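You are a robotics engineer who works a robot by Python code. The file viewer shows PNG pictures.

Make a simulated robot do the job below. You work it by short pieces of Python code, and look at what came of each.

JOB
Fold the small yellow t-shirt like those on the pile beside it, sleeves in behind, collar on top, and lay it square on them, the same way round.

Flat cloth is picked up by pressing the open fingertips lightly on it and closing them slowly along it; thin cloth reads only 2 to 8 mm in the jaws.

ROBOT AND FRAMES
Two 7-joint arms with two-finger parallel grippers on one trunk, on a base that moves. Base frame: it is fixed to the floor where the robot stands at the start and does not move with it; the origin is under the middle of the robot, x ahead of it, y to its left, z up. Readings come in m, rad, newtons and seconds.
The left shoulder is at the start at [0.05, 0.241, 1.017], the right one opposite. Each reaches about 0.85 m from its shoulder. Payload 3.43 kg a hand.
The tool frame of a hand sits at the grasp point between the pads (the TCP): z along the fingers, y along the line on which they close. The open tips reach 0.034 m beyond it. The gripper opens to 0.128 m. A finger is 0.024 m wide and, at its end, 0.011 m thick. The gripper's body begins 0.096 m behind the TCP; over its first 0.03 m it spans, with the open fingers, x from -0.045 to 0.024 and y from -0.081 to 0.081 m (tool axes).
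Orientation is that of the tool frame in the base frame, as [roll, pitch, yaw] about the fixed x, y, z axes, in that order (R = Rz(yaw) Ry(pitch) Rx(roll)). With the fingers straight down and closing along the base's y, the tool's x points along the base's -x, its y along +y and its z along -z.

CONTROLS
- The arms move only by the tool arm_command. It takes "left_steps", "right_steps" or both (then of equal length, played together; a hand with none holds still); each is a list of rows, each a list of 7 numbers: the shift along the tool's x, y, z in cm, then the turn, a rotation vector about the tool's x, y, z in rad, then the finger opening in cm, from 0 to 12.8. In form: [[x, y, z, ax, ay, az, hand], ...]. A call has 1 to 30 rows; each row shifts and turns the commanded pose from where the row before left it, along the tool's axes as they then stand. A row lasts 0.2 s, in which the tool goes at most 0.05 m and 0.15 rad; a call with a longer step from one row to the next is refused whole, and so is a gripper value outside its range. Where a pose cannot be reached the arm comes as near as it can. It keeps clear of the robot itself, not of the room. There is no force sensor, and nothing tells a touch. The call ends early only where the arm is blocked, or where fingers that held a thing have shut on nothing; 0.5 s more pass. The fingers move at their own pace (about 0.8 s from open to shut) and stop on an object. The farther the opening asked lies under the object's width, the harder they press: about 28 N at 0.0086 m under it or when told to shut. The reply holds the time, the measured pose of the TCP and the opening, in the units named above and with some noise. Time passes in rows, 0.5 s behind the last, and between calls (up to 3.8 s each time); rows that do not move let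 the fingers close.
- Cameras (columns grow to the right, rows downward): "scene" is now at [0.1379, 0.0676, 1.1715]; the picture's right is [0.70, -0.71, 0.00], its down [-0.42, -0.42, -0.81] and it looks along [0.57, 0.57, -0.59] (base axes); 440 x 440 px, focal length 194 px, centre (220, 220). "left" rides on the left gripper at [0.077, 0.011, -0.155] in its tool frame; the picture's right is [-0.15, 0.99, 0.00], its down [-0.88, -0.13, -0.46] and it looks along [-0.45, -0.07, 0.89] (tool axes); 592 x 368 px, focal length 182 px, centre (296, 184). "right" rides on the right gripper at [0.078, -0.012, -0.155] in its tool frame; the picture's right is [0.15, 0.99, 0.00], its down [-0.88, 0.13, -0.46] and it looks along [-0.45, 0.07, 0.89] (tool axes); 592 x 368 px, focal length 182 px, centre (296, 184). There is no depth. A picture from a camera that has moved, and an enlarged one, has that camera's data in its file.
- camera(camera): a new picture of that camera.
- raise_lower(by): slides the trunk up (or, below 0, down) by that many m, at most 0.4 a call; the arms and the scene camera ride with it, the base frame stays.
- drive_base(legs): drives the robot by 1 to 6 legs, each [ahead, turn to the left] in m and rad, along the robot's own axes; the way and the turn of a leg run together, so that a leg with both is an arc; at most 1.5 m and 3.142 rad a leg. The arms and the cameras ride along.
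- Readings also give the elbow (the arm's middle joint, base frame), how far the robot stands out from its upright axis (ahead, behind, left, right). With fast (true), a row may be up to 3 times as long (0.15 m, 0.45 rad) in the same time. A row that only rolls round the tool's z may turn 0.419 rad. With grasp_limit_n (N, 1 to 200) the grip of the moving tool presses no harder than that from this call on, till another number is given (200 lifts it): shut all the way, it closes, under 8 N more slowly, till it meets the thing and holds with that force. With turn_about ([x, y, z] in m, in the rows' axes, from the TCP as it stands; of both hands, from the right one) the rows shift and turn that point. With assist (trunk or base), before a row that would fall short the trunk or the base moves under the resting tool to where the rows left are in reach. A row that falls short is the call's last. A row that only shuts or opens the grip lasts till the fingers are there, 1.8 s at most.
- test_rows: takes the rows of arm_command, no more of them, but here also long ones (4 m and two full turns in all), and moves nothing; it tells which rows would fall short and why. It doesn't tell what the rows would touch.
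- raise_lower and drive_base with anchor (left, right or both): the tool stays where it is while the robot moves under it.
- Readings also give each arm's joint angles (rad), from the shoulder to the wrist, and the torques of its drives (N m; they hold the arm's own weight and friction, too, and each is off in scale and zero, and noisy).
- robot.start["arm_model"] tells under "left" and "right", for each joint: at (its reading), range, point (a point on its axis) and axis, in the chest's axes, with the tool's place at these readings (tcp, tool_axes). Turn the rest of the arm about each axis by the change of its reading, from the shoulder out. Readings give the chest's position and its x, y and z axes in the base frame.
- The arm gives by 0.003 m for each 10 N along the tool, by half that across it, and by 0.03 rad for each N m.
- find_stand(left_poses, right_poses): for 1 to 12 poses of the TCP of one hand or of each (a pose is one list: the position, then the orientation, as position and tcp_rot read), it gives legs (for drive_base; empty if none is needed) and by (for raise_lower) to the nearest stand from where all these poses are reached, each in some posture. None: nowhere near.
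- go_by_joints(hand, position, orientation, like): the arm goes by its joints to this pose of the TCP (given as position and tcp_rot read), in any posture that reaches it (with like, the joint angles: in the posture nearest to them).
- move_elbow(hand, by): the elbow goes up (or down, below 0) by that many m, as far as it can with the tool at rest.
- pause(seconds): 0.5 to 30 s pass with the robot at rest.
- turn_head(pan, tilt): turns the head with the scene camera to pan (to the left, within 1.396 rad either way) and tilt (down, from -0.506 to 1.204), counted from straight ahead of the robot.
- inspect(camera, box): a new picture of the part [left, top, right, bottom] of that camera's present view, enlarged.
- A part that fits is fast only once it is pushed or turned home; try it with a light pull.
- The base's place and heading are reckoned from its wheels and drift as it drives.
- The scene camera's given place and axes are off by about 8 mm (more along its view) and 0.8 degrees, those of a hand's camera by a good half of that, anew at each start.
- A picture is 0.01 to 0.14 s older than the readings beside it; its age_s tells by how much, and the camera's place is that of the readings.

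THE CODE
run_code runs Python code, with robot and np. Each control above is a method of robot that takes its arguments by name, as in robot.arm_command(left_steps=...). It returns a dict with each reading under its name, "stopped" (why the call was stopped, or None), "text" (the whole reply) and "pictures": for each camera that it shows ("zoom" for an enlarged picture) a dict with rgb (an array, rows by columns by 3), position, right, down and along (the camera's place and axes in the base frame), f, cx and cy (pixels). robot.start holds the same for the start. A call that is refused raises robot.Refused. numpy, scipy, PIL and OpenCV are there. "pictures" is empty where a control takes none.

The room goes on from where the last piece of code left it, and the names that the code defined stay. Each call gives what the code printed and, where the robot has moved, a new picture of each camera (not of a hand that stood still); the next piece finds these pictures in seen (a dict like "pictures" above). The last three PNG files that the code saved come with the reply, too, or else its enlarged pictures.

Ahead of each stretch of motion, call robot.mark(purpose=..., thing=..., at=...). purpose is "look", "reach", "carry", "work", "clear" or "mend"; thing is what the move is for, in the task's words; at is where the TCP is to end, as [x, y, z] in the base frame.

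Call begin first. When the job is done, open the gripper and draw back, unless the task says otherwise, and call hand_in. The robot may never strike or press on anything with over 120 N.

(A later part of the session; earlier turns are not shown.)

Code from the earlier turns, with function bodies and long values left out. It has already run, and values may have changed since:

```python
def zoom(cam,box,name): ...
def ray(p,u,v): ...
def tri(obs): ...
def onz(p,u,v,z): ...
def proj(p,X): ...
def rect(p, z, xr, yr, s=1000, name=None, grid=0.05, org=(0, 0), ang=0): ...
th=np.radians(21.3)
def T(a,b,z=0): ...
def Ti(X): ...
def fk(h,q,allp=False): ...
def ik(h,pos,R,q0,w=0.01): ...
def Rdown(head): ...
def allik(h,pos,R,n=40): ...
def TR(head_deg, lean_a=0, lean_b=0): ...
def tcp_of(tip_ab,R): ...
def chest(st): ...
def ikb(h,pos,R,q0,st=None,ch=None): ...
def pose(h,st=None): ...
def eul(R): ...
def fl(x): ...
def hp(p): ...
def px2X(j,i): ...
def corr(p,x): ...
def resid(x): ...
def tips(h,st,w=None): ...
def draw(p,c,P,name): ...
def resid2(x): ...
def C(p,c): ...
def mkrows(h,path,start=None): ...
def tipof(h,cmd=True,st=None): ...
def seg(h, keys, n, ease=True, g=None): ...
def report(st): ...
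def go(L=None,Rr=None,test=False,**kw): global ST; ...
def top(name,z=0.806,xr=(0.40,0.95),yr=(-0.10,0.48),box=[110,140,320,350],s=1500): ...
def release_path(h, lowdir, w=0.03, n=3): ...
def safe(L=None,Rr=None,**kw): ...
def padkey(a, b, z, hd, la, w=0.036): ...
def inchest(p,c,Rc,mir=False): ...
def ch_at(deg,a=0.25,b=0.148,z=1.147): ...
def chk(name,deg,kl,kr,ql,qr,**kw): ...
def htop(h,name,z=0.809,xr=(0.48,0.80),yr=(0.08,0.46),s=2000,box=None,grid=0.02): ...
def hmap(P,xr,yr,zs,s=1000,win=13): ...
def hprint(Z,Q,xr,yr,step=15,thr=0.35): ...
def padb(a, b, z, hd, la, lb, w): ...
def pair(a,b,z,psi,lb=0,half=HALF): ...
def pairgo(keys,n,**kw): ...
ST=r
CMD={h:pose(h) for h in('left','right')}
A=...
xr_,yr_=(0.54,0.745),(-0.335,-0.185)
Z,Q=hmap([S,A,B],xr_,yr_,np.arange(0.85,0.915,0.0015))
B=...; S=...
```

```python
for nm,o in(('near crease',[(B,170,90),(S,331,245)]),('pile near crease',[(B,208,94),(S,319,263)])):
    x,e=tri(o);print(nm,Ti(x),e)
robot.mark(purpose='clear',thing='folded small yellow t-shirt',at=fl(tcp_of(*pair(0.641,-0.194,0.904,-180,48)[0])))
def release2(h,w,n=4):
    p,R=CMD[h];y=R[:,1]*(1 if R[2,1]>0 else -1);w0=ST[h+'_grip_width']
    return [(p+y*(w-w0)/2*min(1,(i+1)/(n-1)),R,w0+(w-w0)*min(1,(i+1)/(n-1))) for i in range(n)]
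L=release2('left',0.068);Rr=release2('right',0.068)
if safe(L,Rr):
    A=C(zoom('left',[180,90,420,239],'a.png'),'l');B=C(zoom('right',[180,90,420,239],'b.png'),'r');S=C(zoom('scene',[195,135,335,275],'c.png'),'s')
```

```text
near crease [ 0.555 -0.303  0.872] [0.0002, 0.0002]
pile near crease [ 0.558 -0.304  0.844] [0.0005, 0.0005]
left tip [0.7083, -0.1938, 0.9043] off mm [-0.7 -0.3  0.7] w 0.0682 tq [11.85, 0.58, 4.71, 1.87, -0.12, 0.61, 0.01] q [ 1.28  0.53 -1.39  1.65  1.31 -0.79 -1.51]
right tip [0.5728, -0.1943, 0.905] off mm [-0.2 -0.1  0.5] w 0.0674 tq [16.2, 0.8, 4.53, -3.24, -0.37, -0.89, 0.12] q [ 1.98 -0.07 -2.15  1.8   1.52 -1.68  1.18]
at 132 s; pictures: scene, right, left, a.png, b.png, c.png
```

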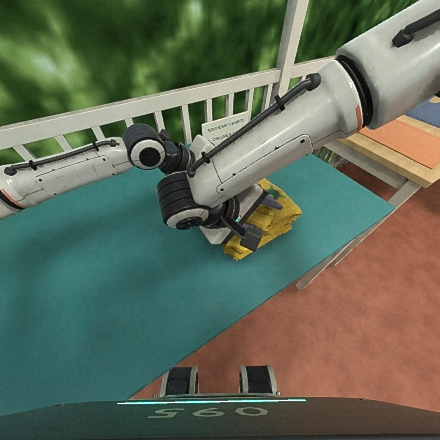

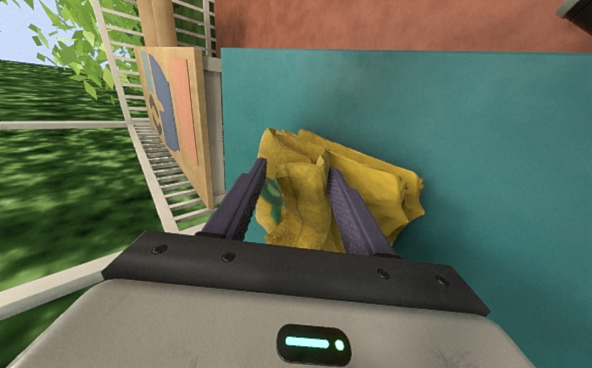

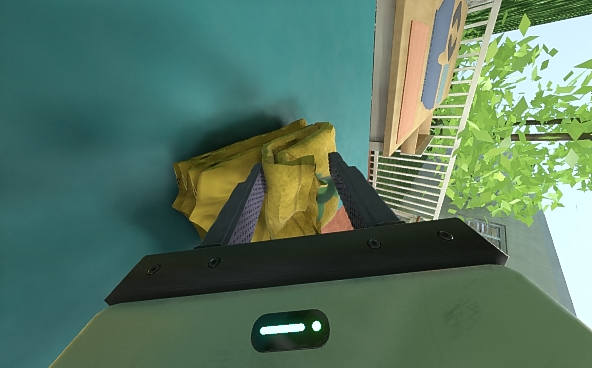

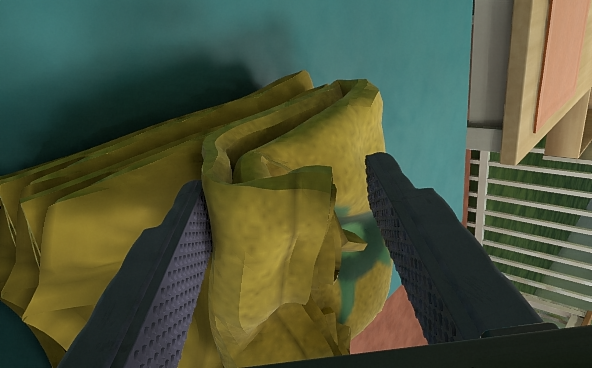

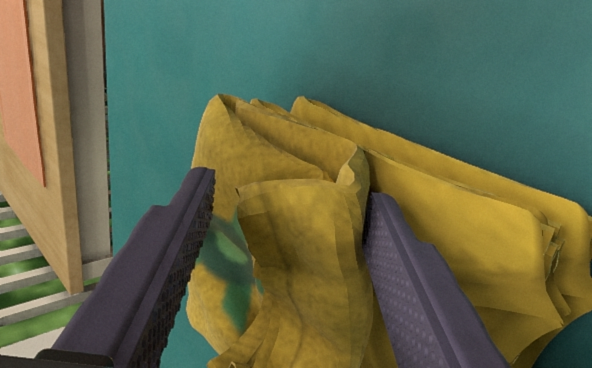

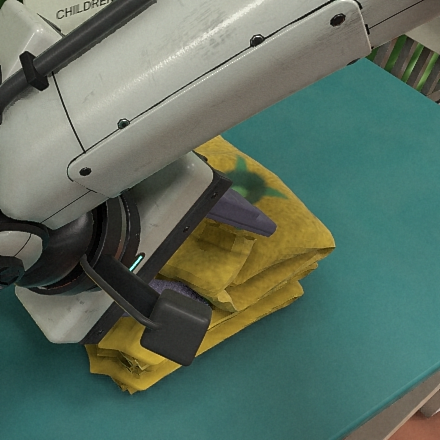

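```python
xr_,yr_=(0.54,0.745),(-0.32,-0.155)
Z,Q=hmap([S,A,B],xr_,yr_,np.arange(0.855,0.94,0.0015));hprint(Z,Q,xr_,yr_,step=12)
print('hem near corner',Ti(tri([(B,238,191),(S,251,243)])[0]),tri([(B,238,191),(S,251,243)])[1])
for z in(0.89,0.90,0.91,0.92): print(z,'far collar pt',Ti(onz(A,366,243,z)),'far hem corner',Ti(onz(A,331,168,z)),'near collar pt',Ti(onz(B,207,362,z)))
S4=C(zoom('scene',[245,185,305,245],'a.png'),'s');A4=C(zoom('left',[270,135,350,235],'b.png'),'l');B4=C(zoom('right',[255,145,335,245],'c.png'),'r')
```

```text
a\b  -155  -167  -179  -191  -203  -215  -227  -239  -251  -263  -275  -287  -299  -311
  745     .     .     .     .     .     .     .     .     .     .     .     .     .     .
  733     .     .     .     .     .     .     .     .     .     .     .     .     .     .
  721     .     .     .     .     .     .     .     .     .     .   874     .     .     .
  709     .     .     .     .     .     .   873   879   892   876   874   889   883   855
  697     .     .     .     .     .     .     .     .   897   888     .     .   882     .
  685     .     .     .   858     .   895     .     .   892     .     .     .   882     .
  673     .     .   865   864   885   898   867     .     .   889   889   889     .     .
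  661     .   870   883     .   880   877   885     .     .     .     .     .     .     .
  649     .     .   868     .     .   862   928     .     .     .     .     .     .     .
  637   867   864   894     .   928   882     .   921   867     .     .     .     .     .
  625     .   874   871   873   901   894     .     .     .     .     .     .   859     .
  613     .     .     .     .     .     .     .     .     .     .     .     .     .     .
  601     .     .     .   910   912     .   880   879   874   888   894     .     .     .
  589   897   906   915   915   913   877   864     .     .     .     .     .   883     .
  577   903   910   882   921   891   885   892   865   865   855   892   855   882     .
  565   907   900   918   922   922   873   874   886   885   865   859   882   879     .
  553   910   925   927   919   880   877   874   883   882   879     .     .     .     .
hem near corner [ 0.565 -0.205  0.927] [0.0004, 0.0004]
0.89 far collar pt [ 0.636 -0.27   0.89 ] far hem corner [ 0.699 -0.243  0.89 ] near collar pt [ 0.738 -0.265  0.89 ]
0.9 far collar pt [ 0.647 -0.256  0.9  ] far hem corner [ 0.705 -0.23   0.9  ] near collar pt [ 0.721 -0.252  0.9  ]
0.91 far collar pt [ 0.658 -0.241  0.91 ] far hem corner [ 0.711 -0.218  0.91 ] near collar pt [ 0.704 -0.239  0.91 ]
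0.92 far collar pt [ 0.668 -0.227  0.92 ] far hem corner [ 0.718 -0.205  0.92 ] near collar pt [ 0.687 -0.225  0.92 ]
at 135 s; pictures: a.png, b.png, c.png
```

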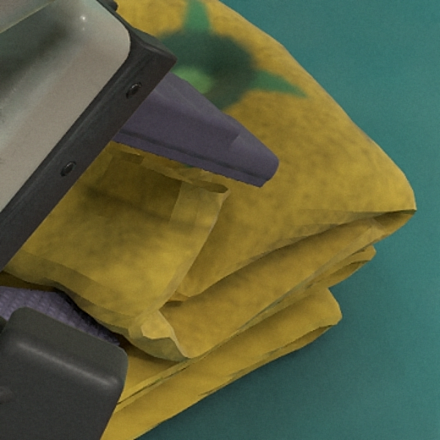

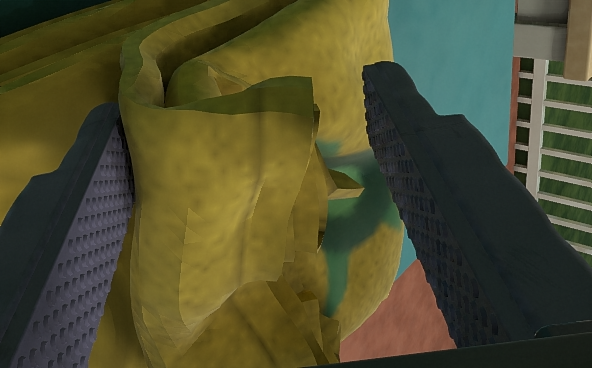

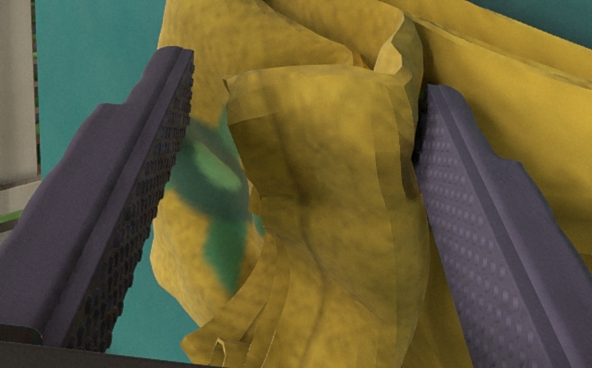

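```python
def padpair(b,z,lb,w,a=0.641):
    return (a,b+w/2*np.cos(np.radians(lb)),z-w/2*np.sin(np.radians(lb)),-180,lb)
keys=[(-0.228,0.920,36,0.080),(-0.238,0.904,19,0.093),(-0.236,0.895,5,0.10),(-0.210,0.893,-2,0.10),(-0.175,0.891,-4,0.10),(-0.138,0.888,-4,0.10),(-0.105,0.887,-4,0.10)]
n=22;u=np.arange(1,n+1)/n;u=0.5*u+0.5*(0.5-0.5*np.cos(np.pi*u))
gs=np.interp(np.minimum(u+0.03,1),np.linspace(0,1,len(keys)+1),[0.068]+[k[3] for k in keys])
ks=[pair(*padpair(*k)) for k in keys]
robot.mark(purpose='work',thing='stroke the collar end of the small yellow t-shirt flat',at=fl(tcp_of(*ks[-1][0])))
L=seg('left',[k[0] for k in ks],n,g=list(gs));Rr=seg('right',[k[1] for k in ks],n,g=list(gs))
if safe(L,Rr):
    A=C(zoom('left',[220,90,480,251],'a.png'),'l');B=C(zoom('right',[110,90,370,251],'b.png'),'r');S=C(zoom('scene',[185,150,325,290],'c.png'),'s')
```

```text
left tip [0.7093, -0.0549, 0.8905] off mm [0.3 0.3 0. ] w 0.0994 tq [13.02, -0.87, 4.14, 0.33, 0.09, -0.18, -0.03] q [ 1.57  0.28 -1.53  1.35  1.6  -1.68 -1.52]
right tip [0.5729, -0.0548, 0.8913] off mm [-0.1  0.3  0.8] w 0.0996 tq [16.77, 0.38, 7.05, -2.11, -0.08, 0.1, 0.11] q [ 1.87  0.3  -1.85  1.86  1.81 -1.24  0.94]
at 140 s; pictures: scene, right, left, a.png, b.png, c.png
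```

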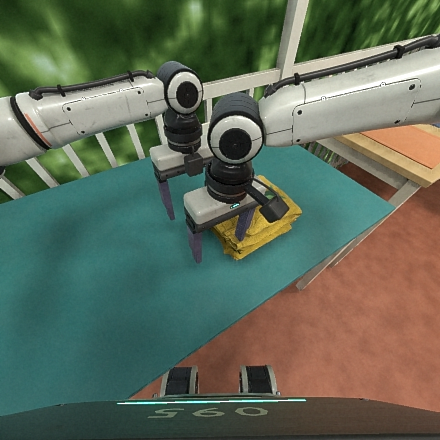

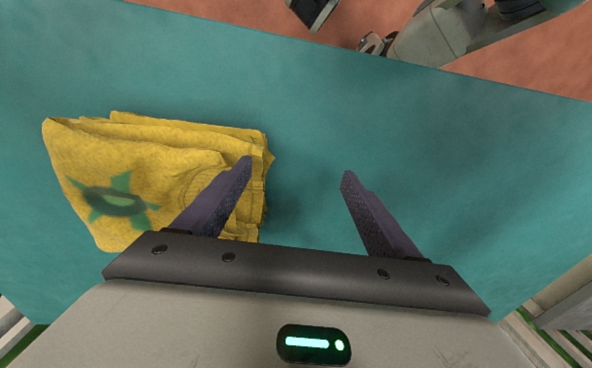

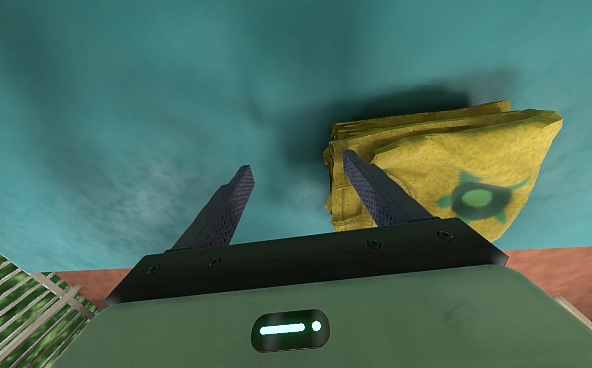

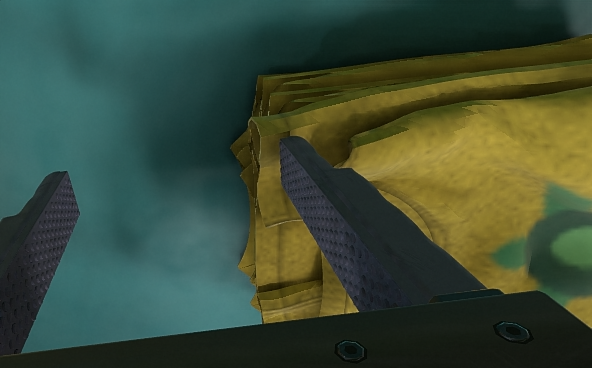

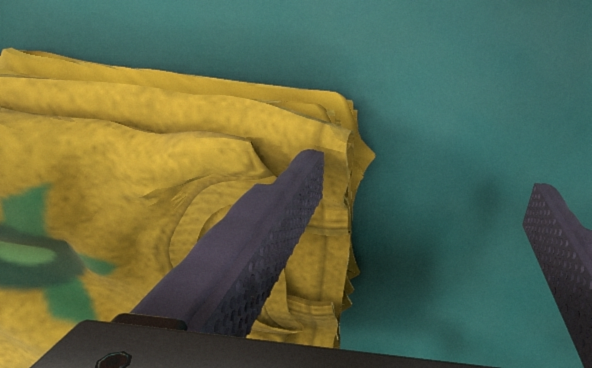

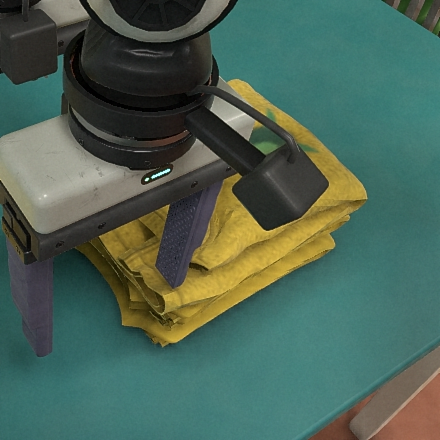

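```python
A=htop('left','a.png',z=0.88,xr=(0.50,0.80),yr=(-0.36,-0.04),box=[305,85,575,253]);B=htop('right','b.png',z=0.88,xr=(0.50,0.80),yr=(-0.36,-0.04),box=[30,95,300,263])
rect(S,0.88,(0.50,0.80),(-0.36,-0.04),s=2000,name='c.png',ang=th,grid=0.02)
xr_,yr_=(0.54,0.745),(-0.32,-0.07)
Z,Q=hmap([S,A,B],xr_,yr_,np.arange(0.85,0.92,0.0015));hprint(Z,Q,xr_,yr_,step=14)
```

```text
a\b   -70   -84   -98  -112  -126  -140  -154  -168  -182  -196  -210  -224  -238  -252  -266  -280  -294  -308
  745     .     .     .     .     .     .     .     .     .     .     .     .     .     .     .     .     .     .
  731     .     .     .     .     .     .     .     .     .     .     .     .     .     .     .     .     .     .
  717     .     .     .   854     .   851     .     .     .     .     .     .     .     .     .   884   886   874
  703     .     .     .     .     .     .     .     .     .     .     .     .     .   850   869   890   886   874
  689     .     .     .     .     .     .     .     .     .     .     .     .     .     .     .   898   886   875
  675     .     .     .     .     .     .     .     .     .     .     .     .     .   892   895     .     .     .
  661     .     .   863   863     .     .     .     .     .     .   868   881     .     .     .     .     .   877
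  647     .     .   860   866     .     .     .     .     .     .   871     .     .     .     .     .   890   878
  633     .     .   865   865   871     .     .     .     .     .     .     .     .     .     .   901   890   880
  619     .     .     .   853   868     .     .     .     .     .     .   859     .     .     .     .   890     .
  605     .     .   877   875     .     .     .     .     .   872   854     .     .     .     .   890   887   877
  591     .     .   896     .     .     .     .     .   883   874   856     .     .     .     .     .   887   875
  577     .     .   890     .     .     .   872   886   887   871   854     .     .     .     .     .   886   851
  563     .     .   886   862   866   889   889   889   878   877   863   860   853   851   862   857   878   868
  549     .     .     .   878   874   871   869   872   866   881   881   865   884   887   901     .     .     .
at 140 s; pictures: a.png, b.png, c.png
```

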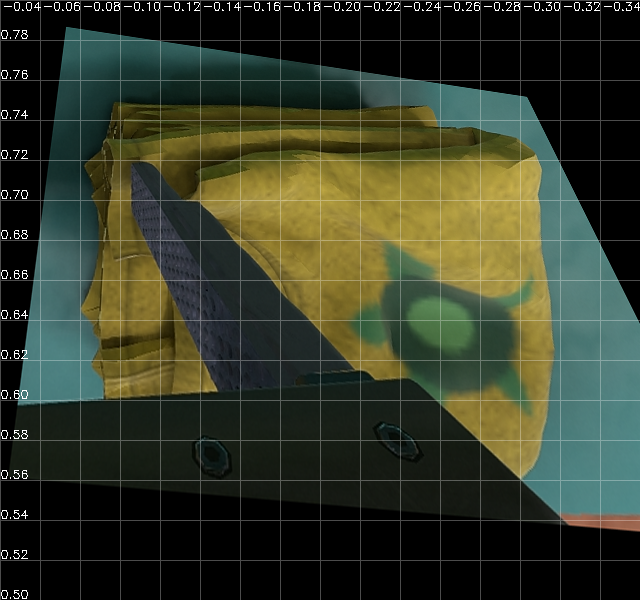

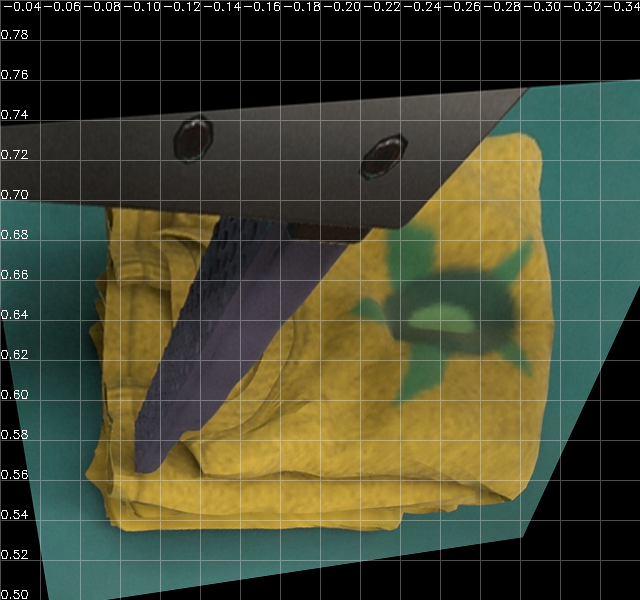

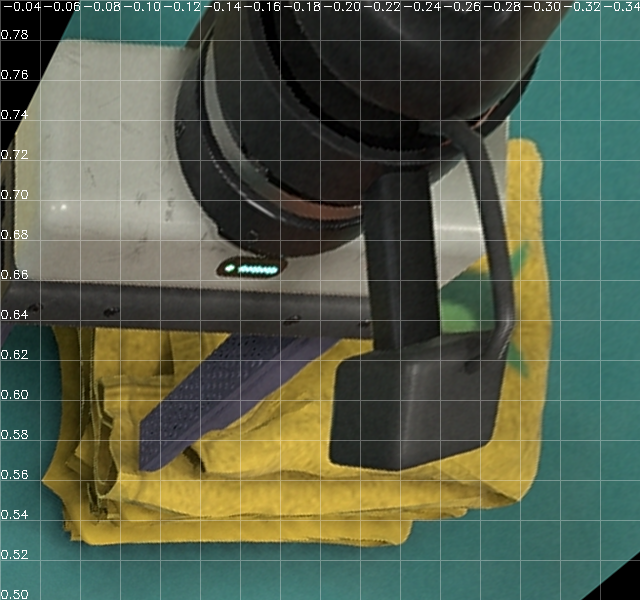

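```python
def pair2(b,z,lb,w,a=0.640,half=0.060,la=5):
    # right-hand-side pad's lower edge at (b,z); left hand far, right hand near
    bc=b+w/2*np.cos(np.radians(lb));zc=z-w/2*np.sin(np.radians(lb))
    return ((a+half,bc,zc),TR(0,la,lb)),((a-half,bc,zc),TR(180,-la,lb))
ks=[pair2(-0.112,0.906,-7,0.085,half=0.066,la=3),pair2(-0.150,0.910,-11,0.062,half=0.062,la=4),pair2(-0.175,0.900,-14,0.05),pair2(-0.176,0.876,-14,0.05)]
n=13;u=np.arange(1,n+1)/n;u=0.5*u+0.5*(0.5-0.5*np.cos(np.pi*u));gs=list(np.interp(u,np.linspace(0,1,5),[0.1,0.085,0.062,0.05,0.05]))
robot.mark(purpose='mend',thing='collar half of the small yellow t-shirt, which lies short',at=fl(tcp_of(*ks[-1][0])))
L=seg('left',[k[0] for k in ks],n,g=gs);Rr=seg('right',[k[1] for k in ks],n,g=gs)
def look3(z=0.875):
    global A,B,S
    A=htop('left','a.png',z=z,xr=(0.50,0.80),yr=(-0.36,-0.04),box=[220,85,490,253]);B=htop('right','b.png',z=z,xr=(0.50,0.80),yr=(-0.36,-0.04),box=[110,95,380,263]);S=C(zoom('scene',[185,150,325,290],'c.png'),'s')
if safe(L,Rr): look3()
```

```text
NOT RUN: left hand would fall short: row 8, 9, 10, 11, 12, 13 (row 8: the arm would meet the robot's body; short by 0.004 m and 0.0 rad; no clear posture reaches the last pose from here; it does with the base 0.1 m ahead and 0.0 to the left; it does with the tool turned by [-0.105, -0.244, -0.035] rad about the base axes; with assist the robot looks for a place from which the rows are in reach)
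at 140 s; pictures: scene
```

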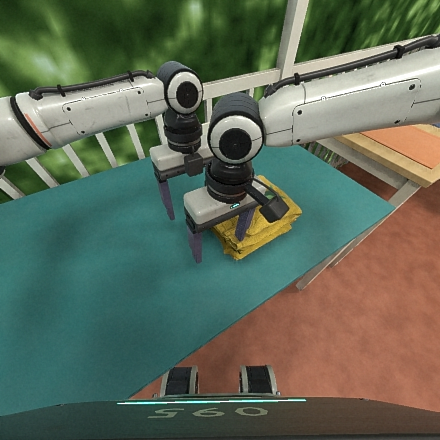

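```python
def pair3(b,z,lb,a=0.640,half=0.060,la=5): return ((a+half,b,z),TR(0,la,lb)),((a-half,b,z),TR(180,-la,lb))
ks=[pair3(-0.075,0.908,0,half=0.066,la=3),pair3(-0.130,0.915,6,half=0.062,la=4),pair3(-0.176,0.904,11),pair3(-0.180,0.879,12)]
n=13;u=np.arange(1,n+1)/n;u=0.5*u+0.5*(0.5-0.5*np.cos(np.pi*u));gs=list(np.interp(u,np.linspace(0,1,5),[0.1,0.085,0.035,0.016,0.016]))
robot.mark(purpose='mend',thing='collar half of the small yellow t-shirt, which lies short',at=fl(tcp_of(*ks[-1][0])))
L=seg('left',[k[0] for k in ks],n,g=gs);Rr=seg('right',[k[1] for k in ks],n,g=gs)
if safe(L,Rr): look3()
```

```text
left tip [0.7005, -0.1799, 0.8792] off mm [0.5 0.1 0.2] w 0.0129 tq [13.7, -1.32, 3.76, 0.76, 0.05, 0.12, -0.01] q [ 1.5   0.1  -1.46  1.07  1.55 -1.42 -1.63]
right tip [0.5797, -0.1802, 0.879] off mm [-0.3 -0.2  0. ] w 0.0161 tq [17.55, -0.1, 6.5, -2.43, -0.27, -0.14, 0.11] q [ 1.94  0.4  -2.01  1.88  1.61 -1.3   0.88]
at 143 s; pictures: scene, right, left, a.png, b.png, c.png
```

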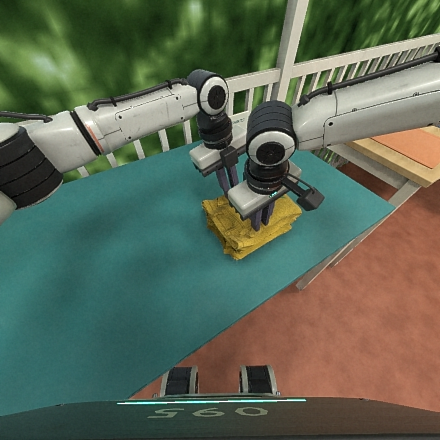

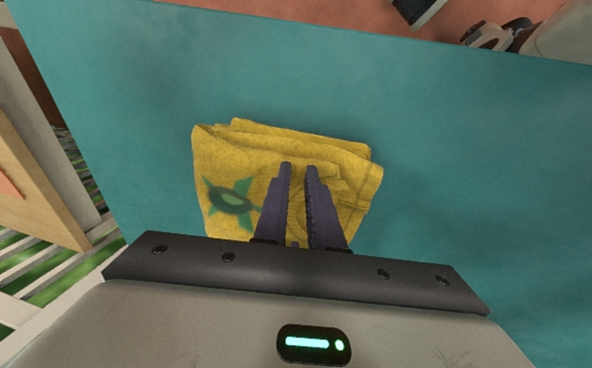

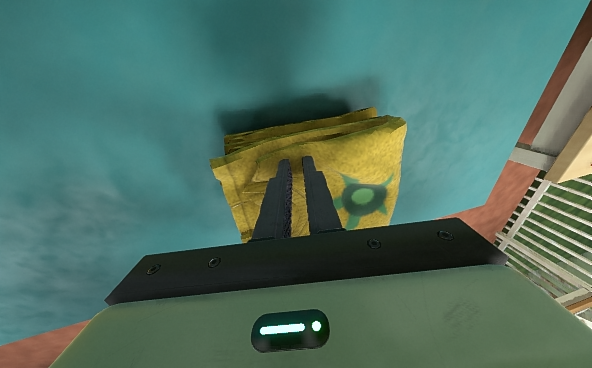

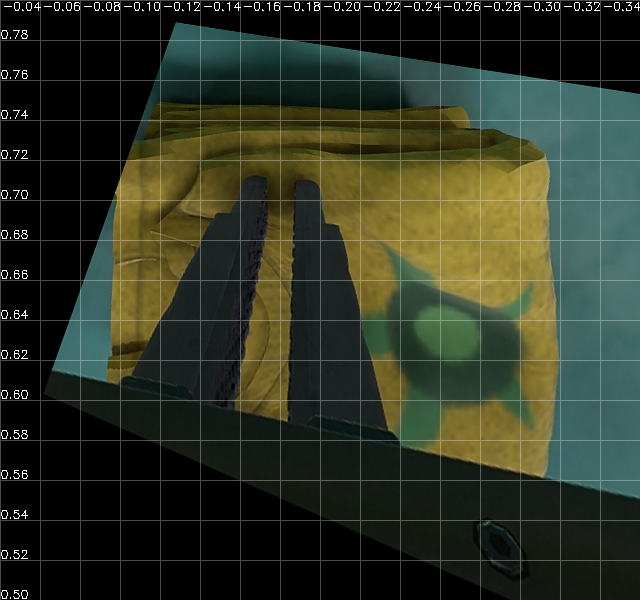

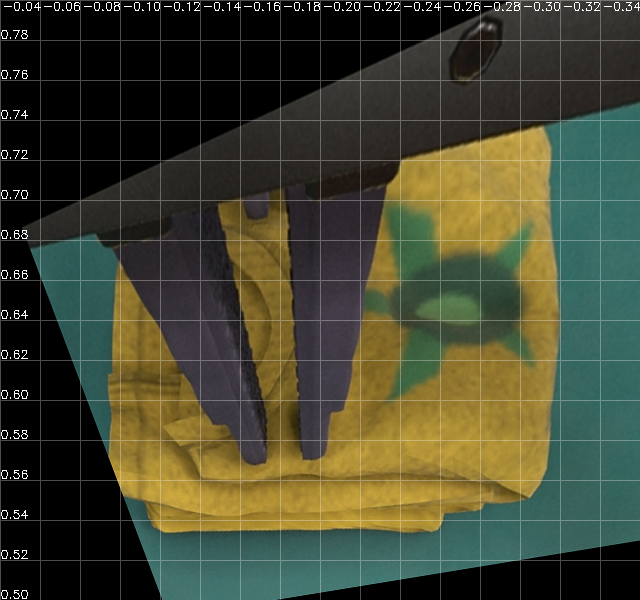

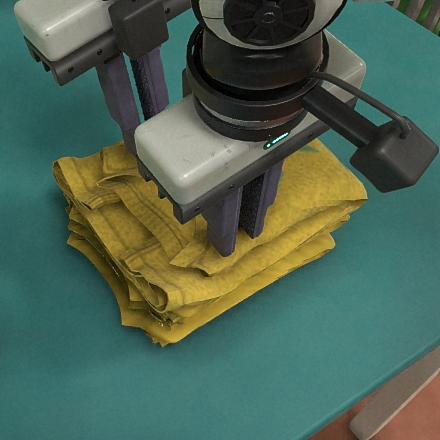

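```python
def look3(z=0.875):
    global A,B,S
    A=htop('left','a.png',z=z,xr=(0.50,0.80),yr=(-0.36,-0.04),box=[185,85,455,253]);B=htop('right','b.png',z=z,xr=(0.50,0.80),yr=(-0.36,-0.04),box=[145,95,415,263]);S=C(zoom('scene',[185,150,325,290],'c.png'),'s')
k=pair3(-0.166,0.878,12)
robot.mark(purpose='mend',thing='collar half of the small yellow t-shirt, which lies short',at=fl(tcp_of(*k[0])))
L=seg('left',[k[0]],4);Rr=seg('right',[k[1]],4)
if safe(L,Rr): look3()
```

```text
left tip [0.7002, -0.166, 0.8783] off mm [ 0.2 -0.   0.3] w 0.016 tq [14.04, 0.19, 4.09, 0.71, 0.14, 0.01, -0.05] q [ 1.5   0.15 -1.48  1.16  1.57 -1.41 -1.6 ]
right tip [0.5793, -0.1665, 0.8785] off mm [-0.7 -0.5  0.5] w 0.0161 tq [18.07, 0.49, 6.47, -2.42, -0.26, -0.09, 0.06] q [ 1.94  0.37 -2.    1.89  1.61 -1.3   0.92]
at 145 s; pictures: scene, right, left, a.png, b.png, c.png
```

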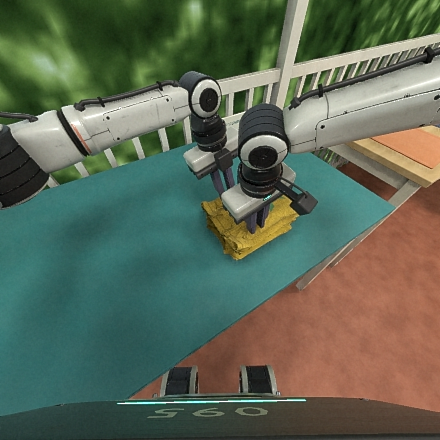

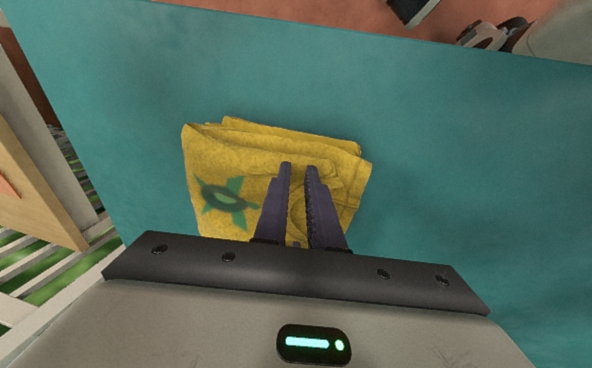

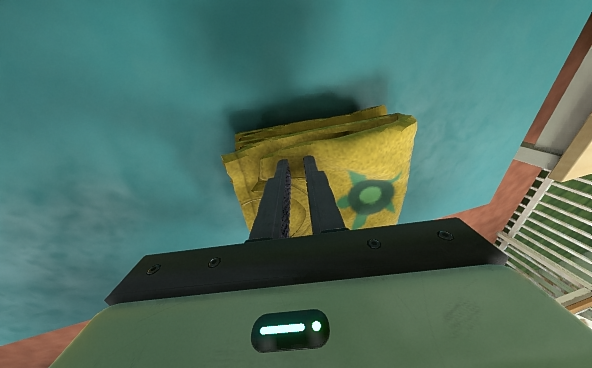

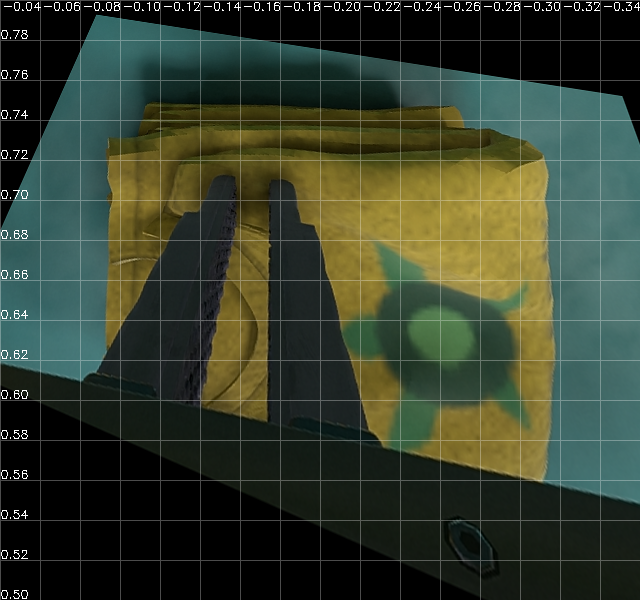

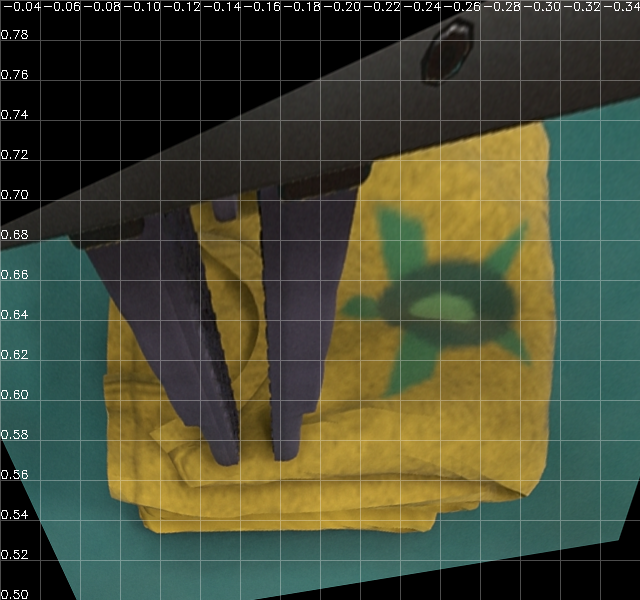

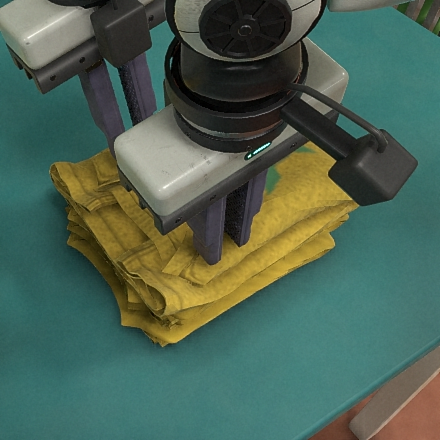

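```python
k1=pair3(-0.163,0.8755,12);k=pair3(-0.148,0.875,12)
robot.mark(purpose='mend',thing='collar half of the small yellow t-shirt, which lies short',at=fl(tcp_of(*k[0])))
L=seg('left',[k1[0],k[0]],6);Rr=seg('right',[k1[1],k[1]],6)
if safe(L,Rr): look3()
```

```text
left tip [0.7005, -0.1477, 0.8758] off mm [0.5 0.3 0.8] w 0.016 tq [12.99, -0.75, 4.18, 0.67, 0.15, 0.01, -0.05] q [ 1.49  0.22 -1.48  1.25  1.56 -1.41 -1.57]
right tip [0.5799, -0.1481, 0.876] off mm [-0.1 -0.1  1. ] w 0.0161 tq [17.09, 0.84, 6.3, -2.74, -0.24, -0.13, 0.07] q [ 1.93  0.32 -1.99  1.89  1.61 -1.31  0.97]
at 147 s; pictures: scene, right, left, a.png, b.png, c.png
```

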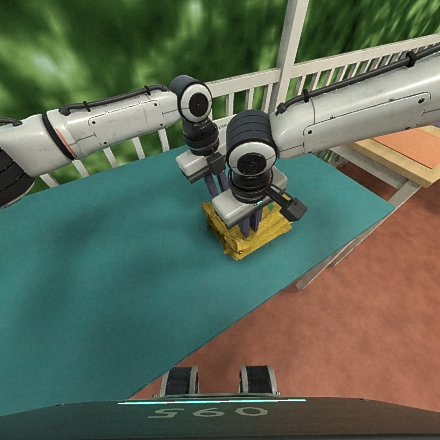

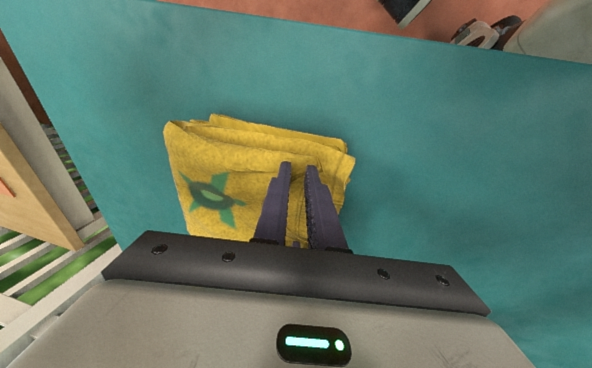

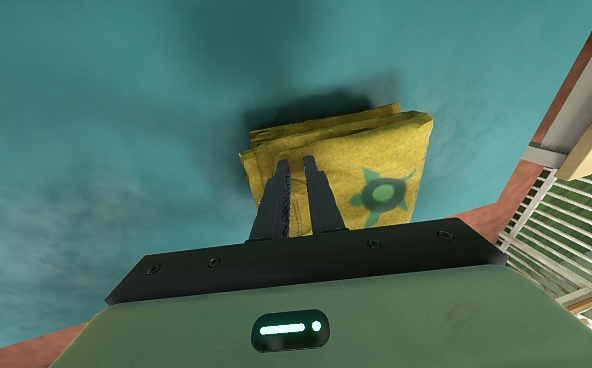

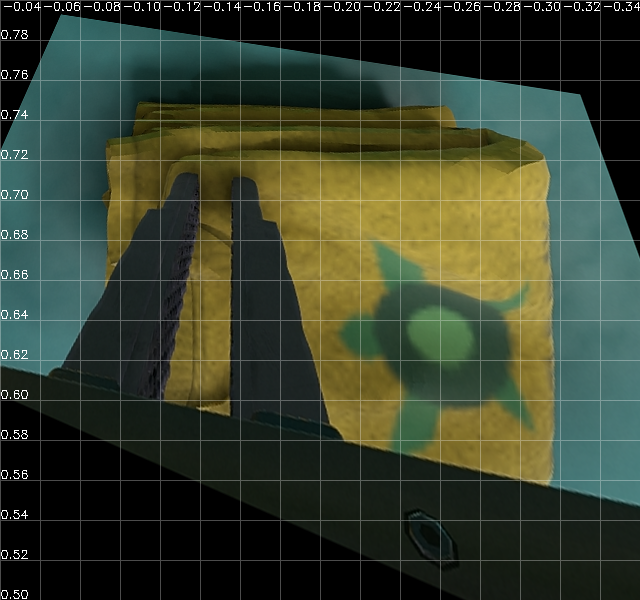

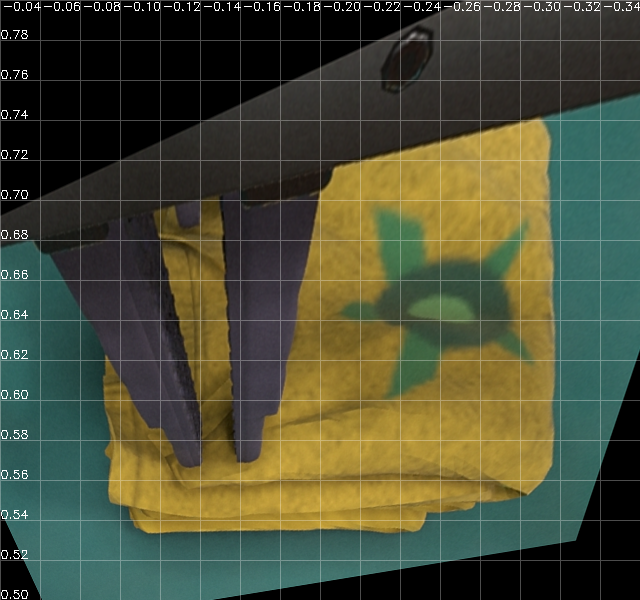

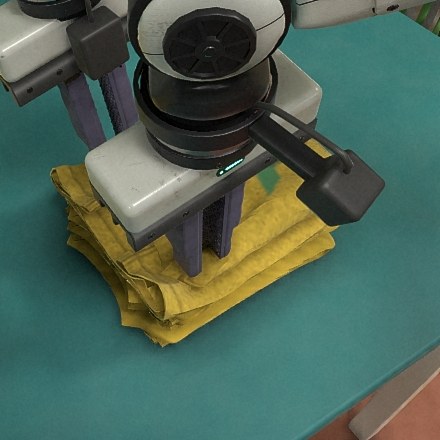

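```python
ks=[pair3(-0.150,0.889,8),pair3(-0.158,0.886,3),pair3(-0.158,0.870,2)]
robot.mark(purpose='mend',thing='collar half of the small yellow t-shirt, which lies short',at=fl(tcp_of(*ks[-1][0])))
gs=[0.016,0.016,0.04,0.04,0.04,0.04,0.04,0.04]
L=seg('left',[k[0] for k in ks],8,g=gs);Rr=seg('right',[k[1] for k in ks],8,g=gs)
if safe(L,Rr):
    A=C(zoom('left',[215,110,385,216],'a.png'),'l');B=C(zoom('right',[215,115,385,221],'b.png'),'r');S=C(zoom('scene',[195,175,295,275],'c.png'),'s')
```

```text
left tip [0.7006, -0.1583, 0.8708] off mm [ 0.6 -0.3  0.8] w 0.0399 tq [13.49, 0.15, 3.11, 0.97, -0.02, 0.03, 0.06] q [ 1.53 -0.01 -1.51  0.91  1.59 -1.57 -1.68]
right tip [0.5792, -0.1582, 0.8702] off mm [-0.8 -0.2  0.2] w 0.0403 tq [17.73, -0.53, 6.75, -1.81, -0.21, 0.03, 0.14] q [ 1.88  0.47 -1.96  1.87  1.69 -1.22  0.79]
at 149 s; pictures: scene, right, left, a.png, b.png, c.png
```

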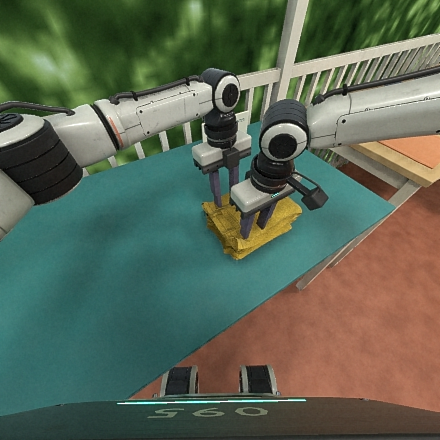

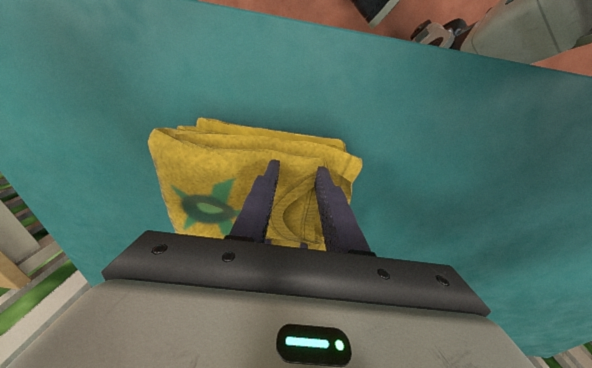

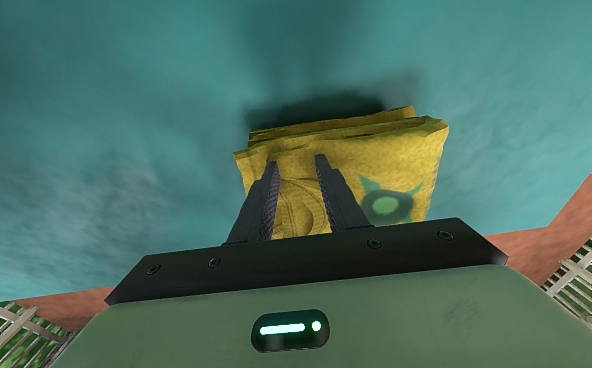

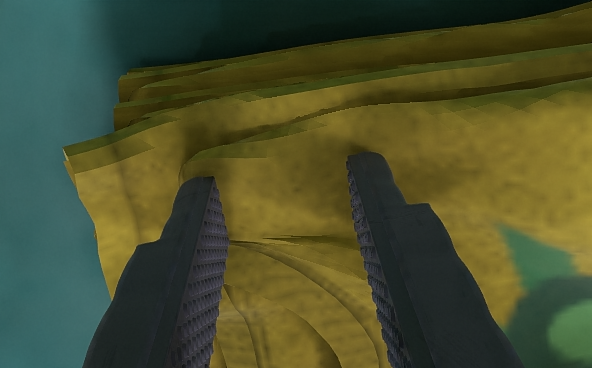

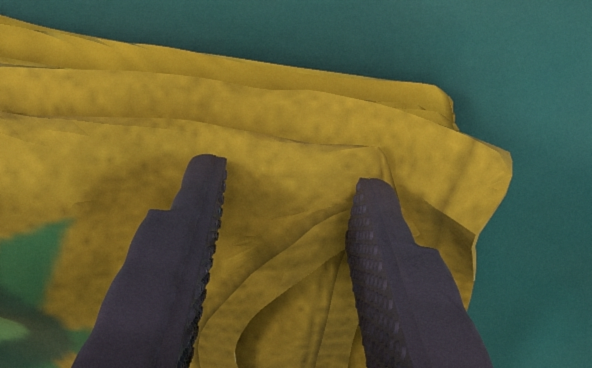

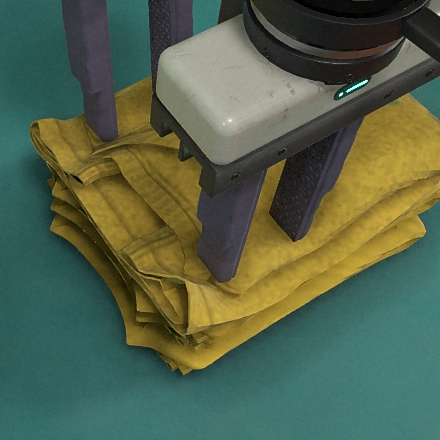

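```python
gs=[0.035,0.029,0.023,0.018,0.013,0];sh=[0.002,0.005,0.008,0.011,0.014,0.014]
ks=[pair3(-0.158-s,0.8685,2) for s in sh]
L=[(tcp_of(*k[0]),k[0][1],g) for k,g in zip(ks,gs)];Rr=[(tcp_of(*k[1]),k[1][1],g) for k,g in zip(ks,gs)]
robot.mark(purpose='mend',thing='pinch the shoulders of the small yellow t-shirt',at=fl(L[-1][0]))
if safe(L,Rr):
    A=C(zoom('left',[215,110,385,216],'a.png'),'l');B=C(zoom('right',[215,115,385,221],'b.png'),'r');S=C(zoom('scene',[195,175,295,275],'c.png'),'s')
```

```text
left tip [0.7, -0.1717, 0.8691] off mm [0.  0.3 0.6] w 0.0051 tq [13.97, -0.44, 2.91, 0.73, 0.02, -0.03, 0.01] q [ 1.53 -0.08 -1.51  0.8   1.58 -1.57 -1.72]
right tip [0.5794, -0.1722, 0.8689] off mm [-0.6 -0.2  0.4] w 0.0025 tq [17.68, -0.11, 6.4, -2.42, -0.2, -0.03, 0.15] q [ 1.87  0.5  -1.97  1.86  1.68 -1.22  0.75]
at 155 s; pictures: scene, right, left, a.png, b.png, c.png
```

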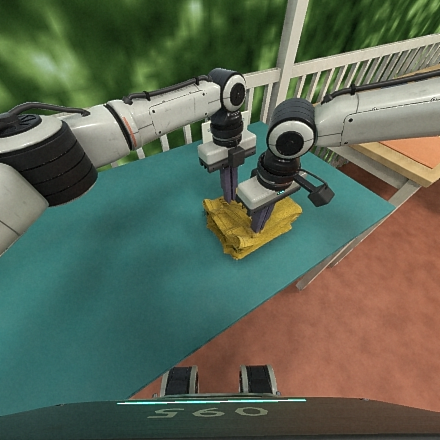

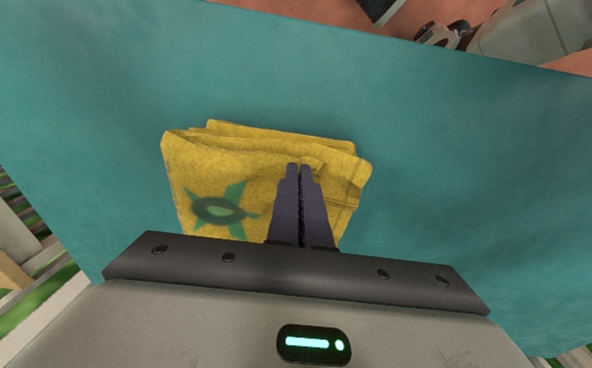

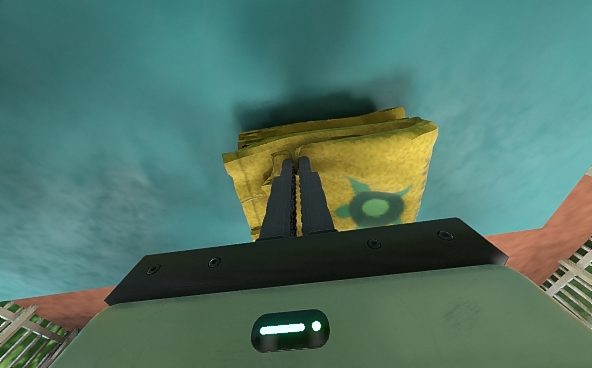

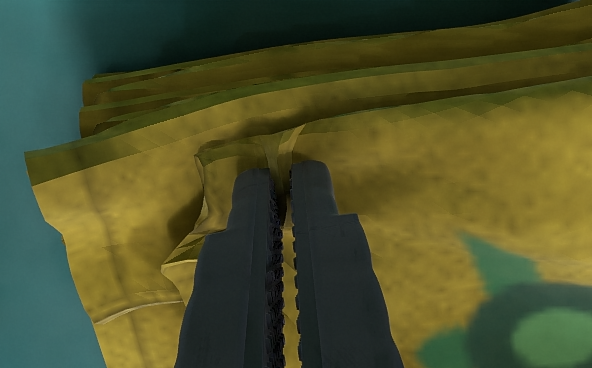

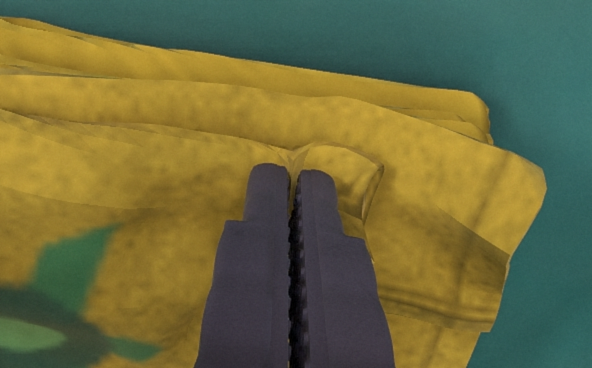

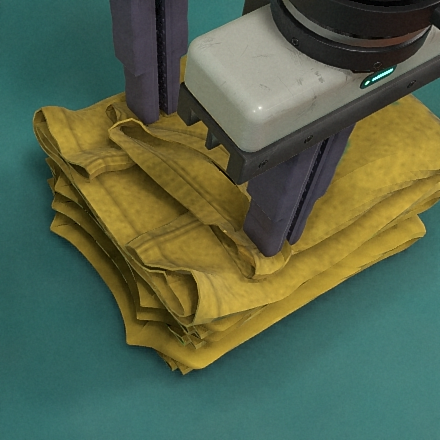

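```python
ks=[pair3(-0.170,0.886,4),pair3(-0.162,0.900,7),pair3(-0.152,0.902,9)]
robot.mark(purpose='mend',thing='collar half of the small yellow t-shirt, which lies short',at=fl(tcp_of(*ks[-1][0])))
L=seg('left',[k[0] for k in ks],8);Rr=seg('right',[k[1] for k in ks],8)
if safe(L,Rr): look3()
```

```text
left tip [0.7001, -0.1521, 0.9026] off mm [ 0.1 -0.1  0.6] w 0.0027 tq [13.53, 0.26, 4.16, 0.48, 0.11, 0.13, -0.06] q [ 1.56  0.15 -1.48  1.15  1.61 -1.5  -1.59]
right tip [0.5797, -0.1519, 0.9025] off mm [-0.3  0.1  0.5] w 0.0025 tq [17.3, 0.24, 6.58, -2.49, -0.19, -0.07, 0.08] q [ 1.97  0.38 -1.96  1.89  1.7  -1.31  0.88]
at 157 s; pictures: scene, right, left, a.png, b.png, c.png
```

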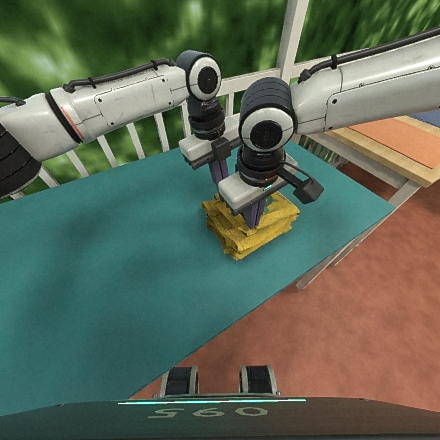

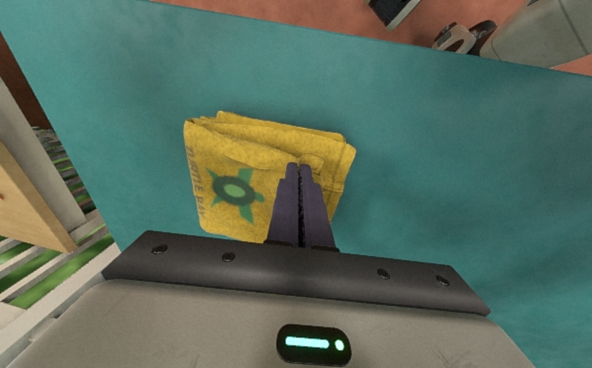

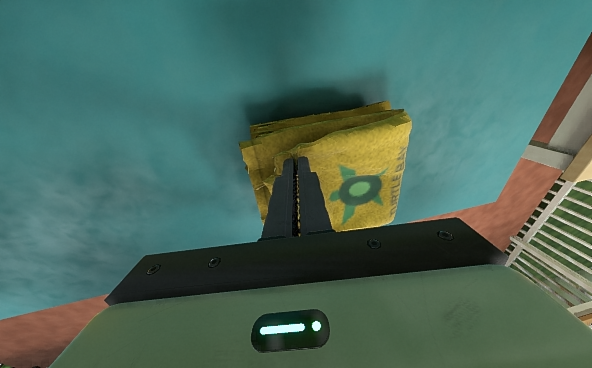

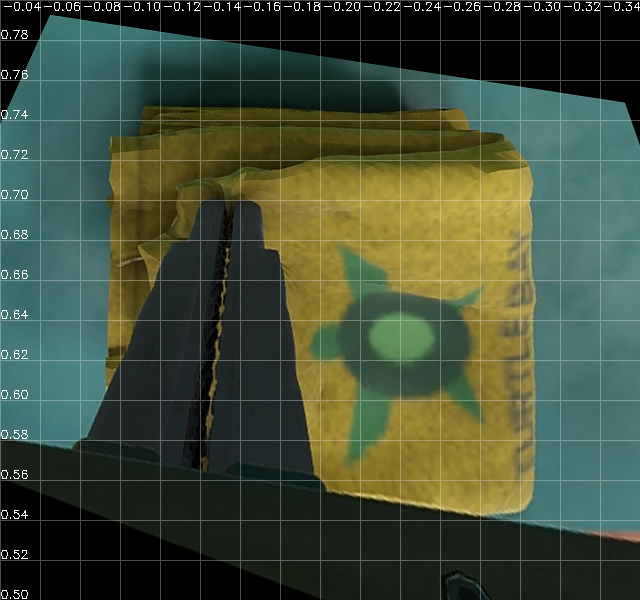

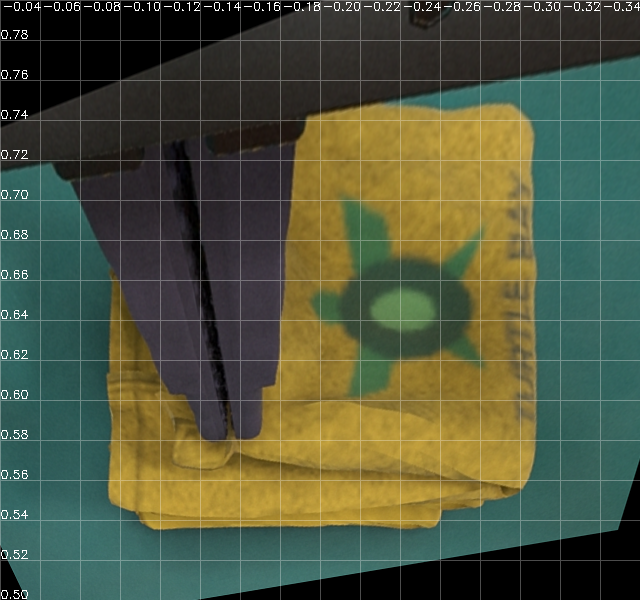

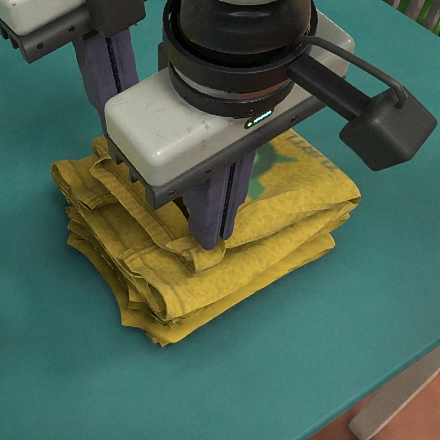

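```python
ks=[pair3(-0.146,0.894,6,half=0.061),pair3(-0.144,0.877,2,half=0.062)]
robot.mark(purpose='mend',thing='collar half of the small yellow t-shirt, which lies short',at=fl(tcp_of(*ks[-1][0])))
L=seg('left',[k[0] for k in ks],6);Rr=seg('right',[k[1] for k in ks],6)
gs=[0.014,0.022,0.030,0.038,0.044,0.044];sh=[0.002,0.007,0.011,0.015,0.019,0.020]
k2=[pair3(-0.144+s,0.877,2,half=0.062) for s in sh]
L+=[(tcp_of(*k[0]),k[0][1],g) for k,g in zip(k2,gs)];Rr+=[(tcp_of(*k[1]),k[1][1],g) for k,g in zip(k2,gs)]
if safe(L,Rr): look3()
```

```text
left tip [0.7027, -0.1241, 0.8769] off mm [ 0.7 -0.1 -0.1] w 0.0439 tq [13.43, 0.01, 3.8, 0.7, 0.09, -0.1, 0.02] q [ 1.53  0.13 -1.51  1.12  1.6  -1.57 -1.61]
right tip [0.5775, -0.1242, 0.8775] off mm [-0.5 -0.2  0.5] w 0.0441 tq [16.77, -0.35, 6.98, -2.49, -0.09, 0.01, 0.09] q [ 1.89  0.4  -1.94  1.9   1.69 -1.23  0.89]
at 160 s; pictures: scene, right, left, a.png, b.png, c.png
```

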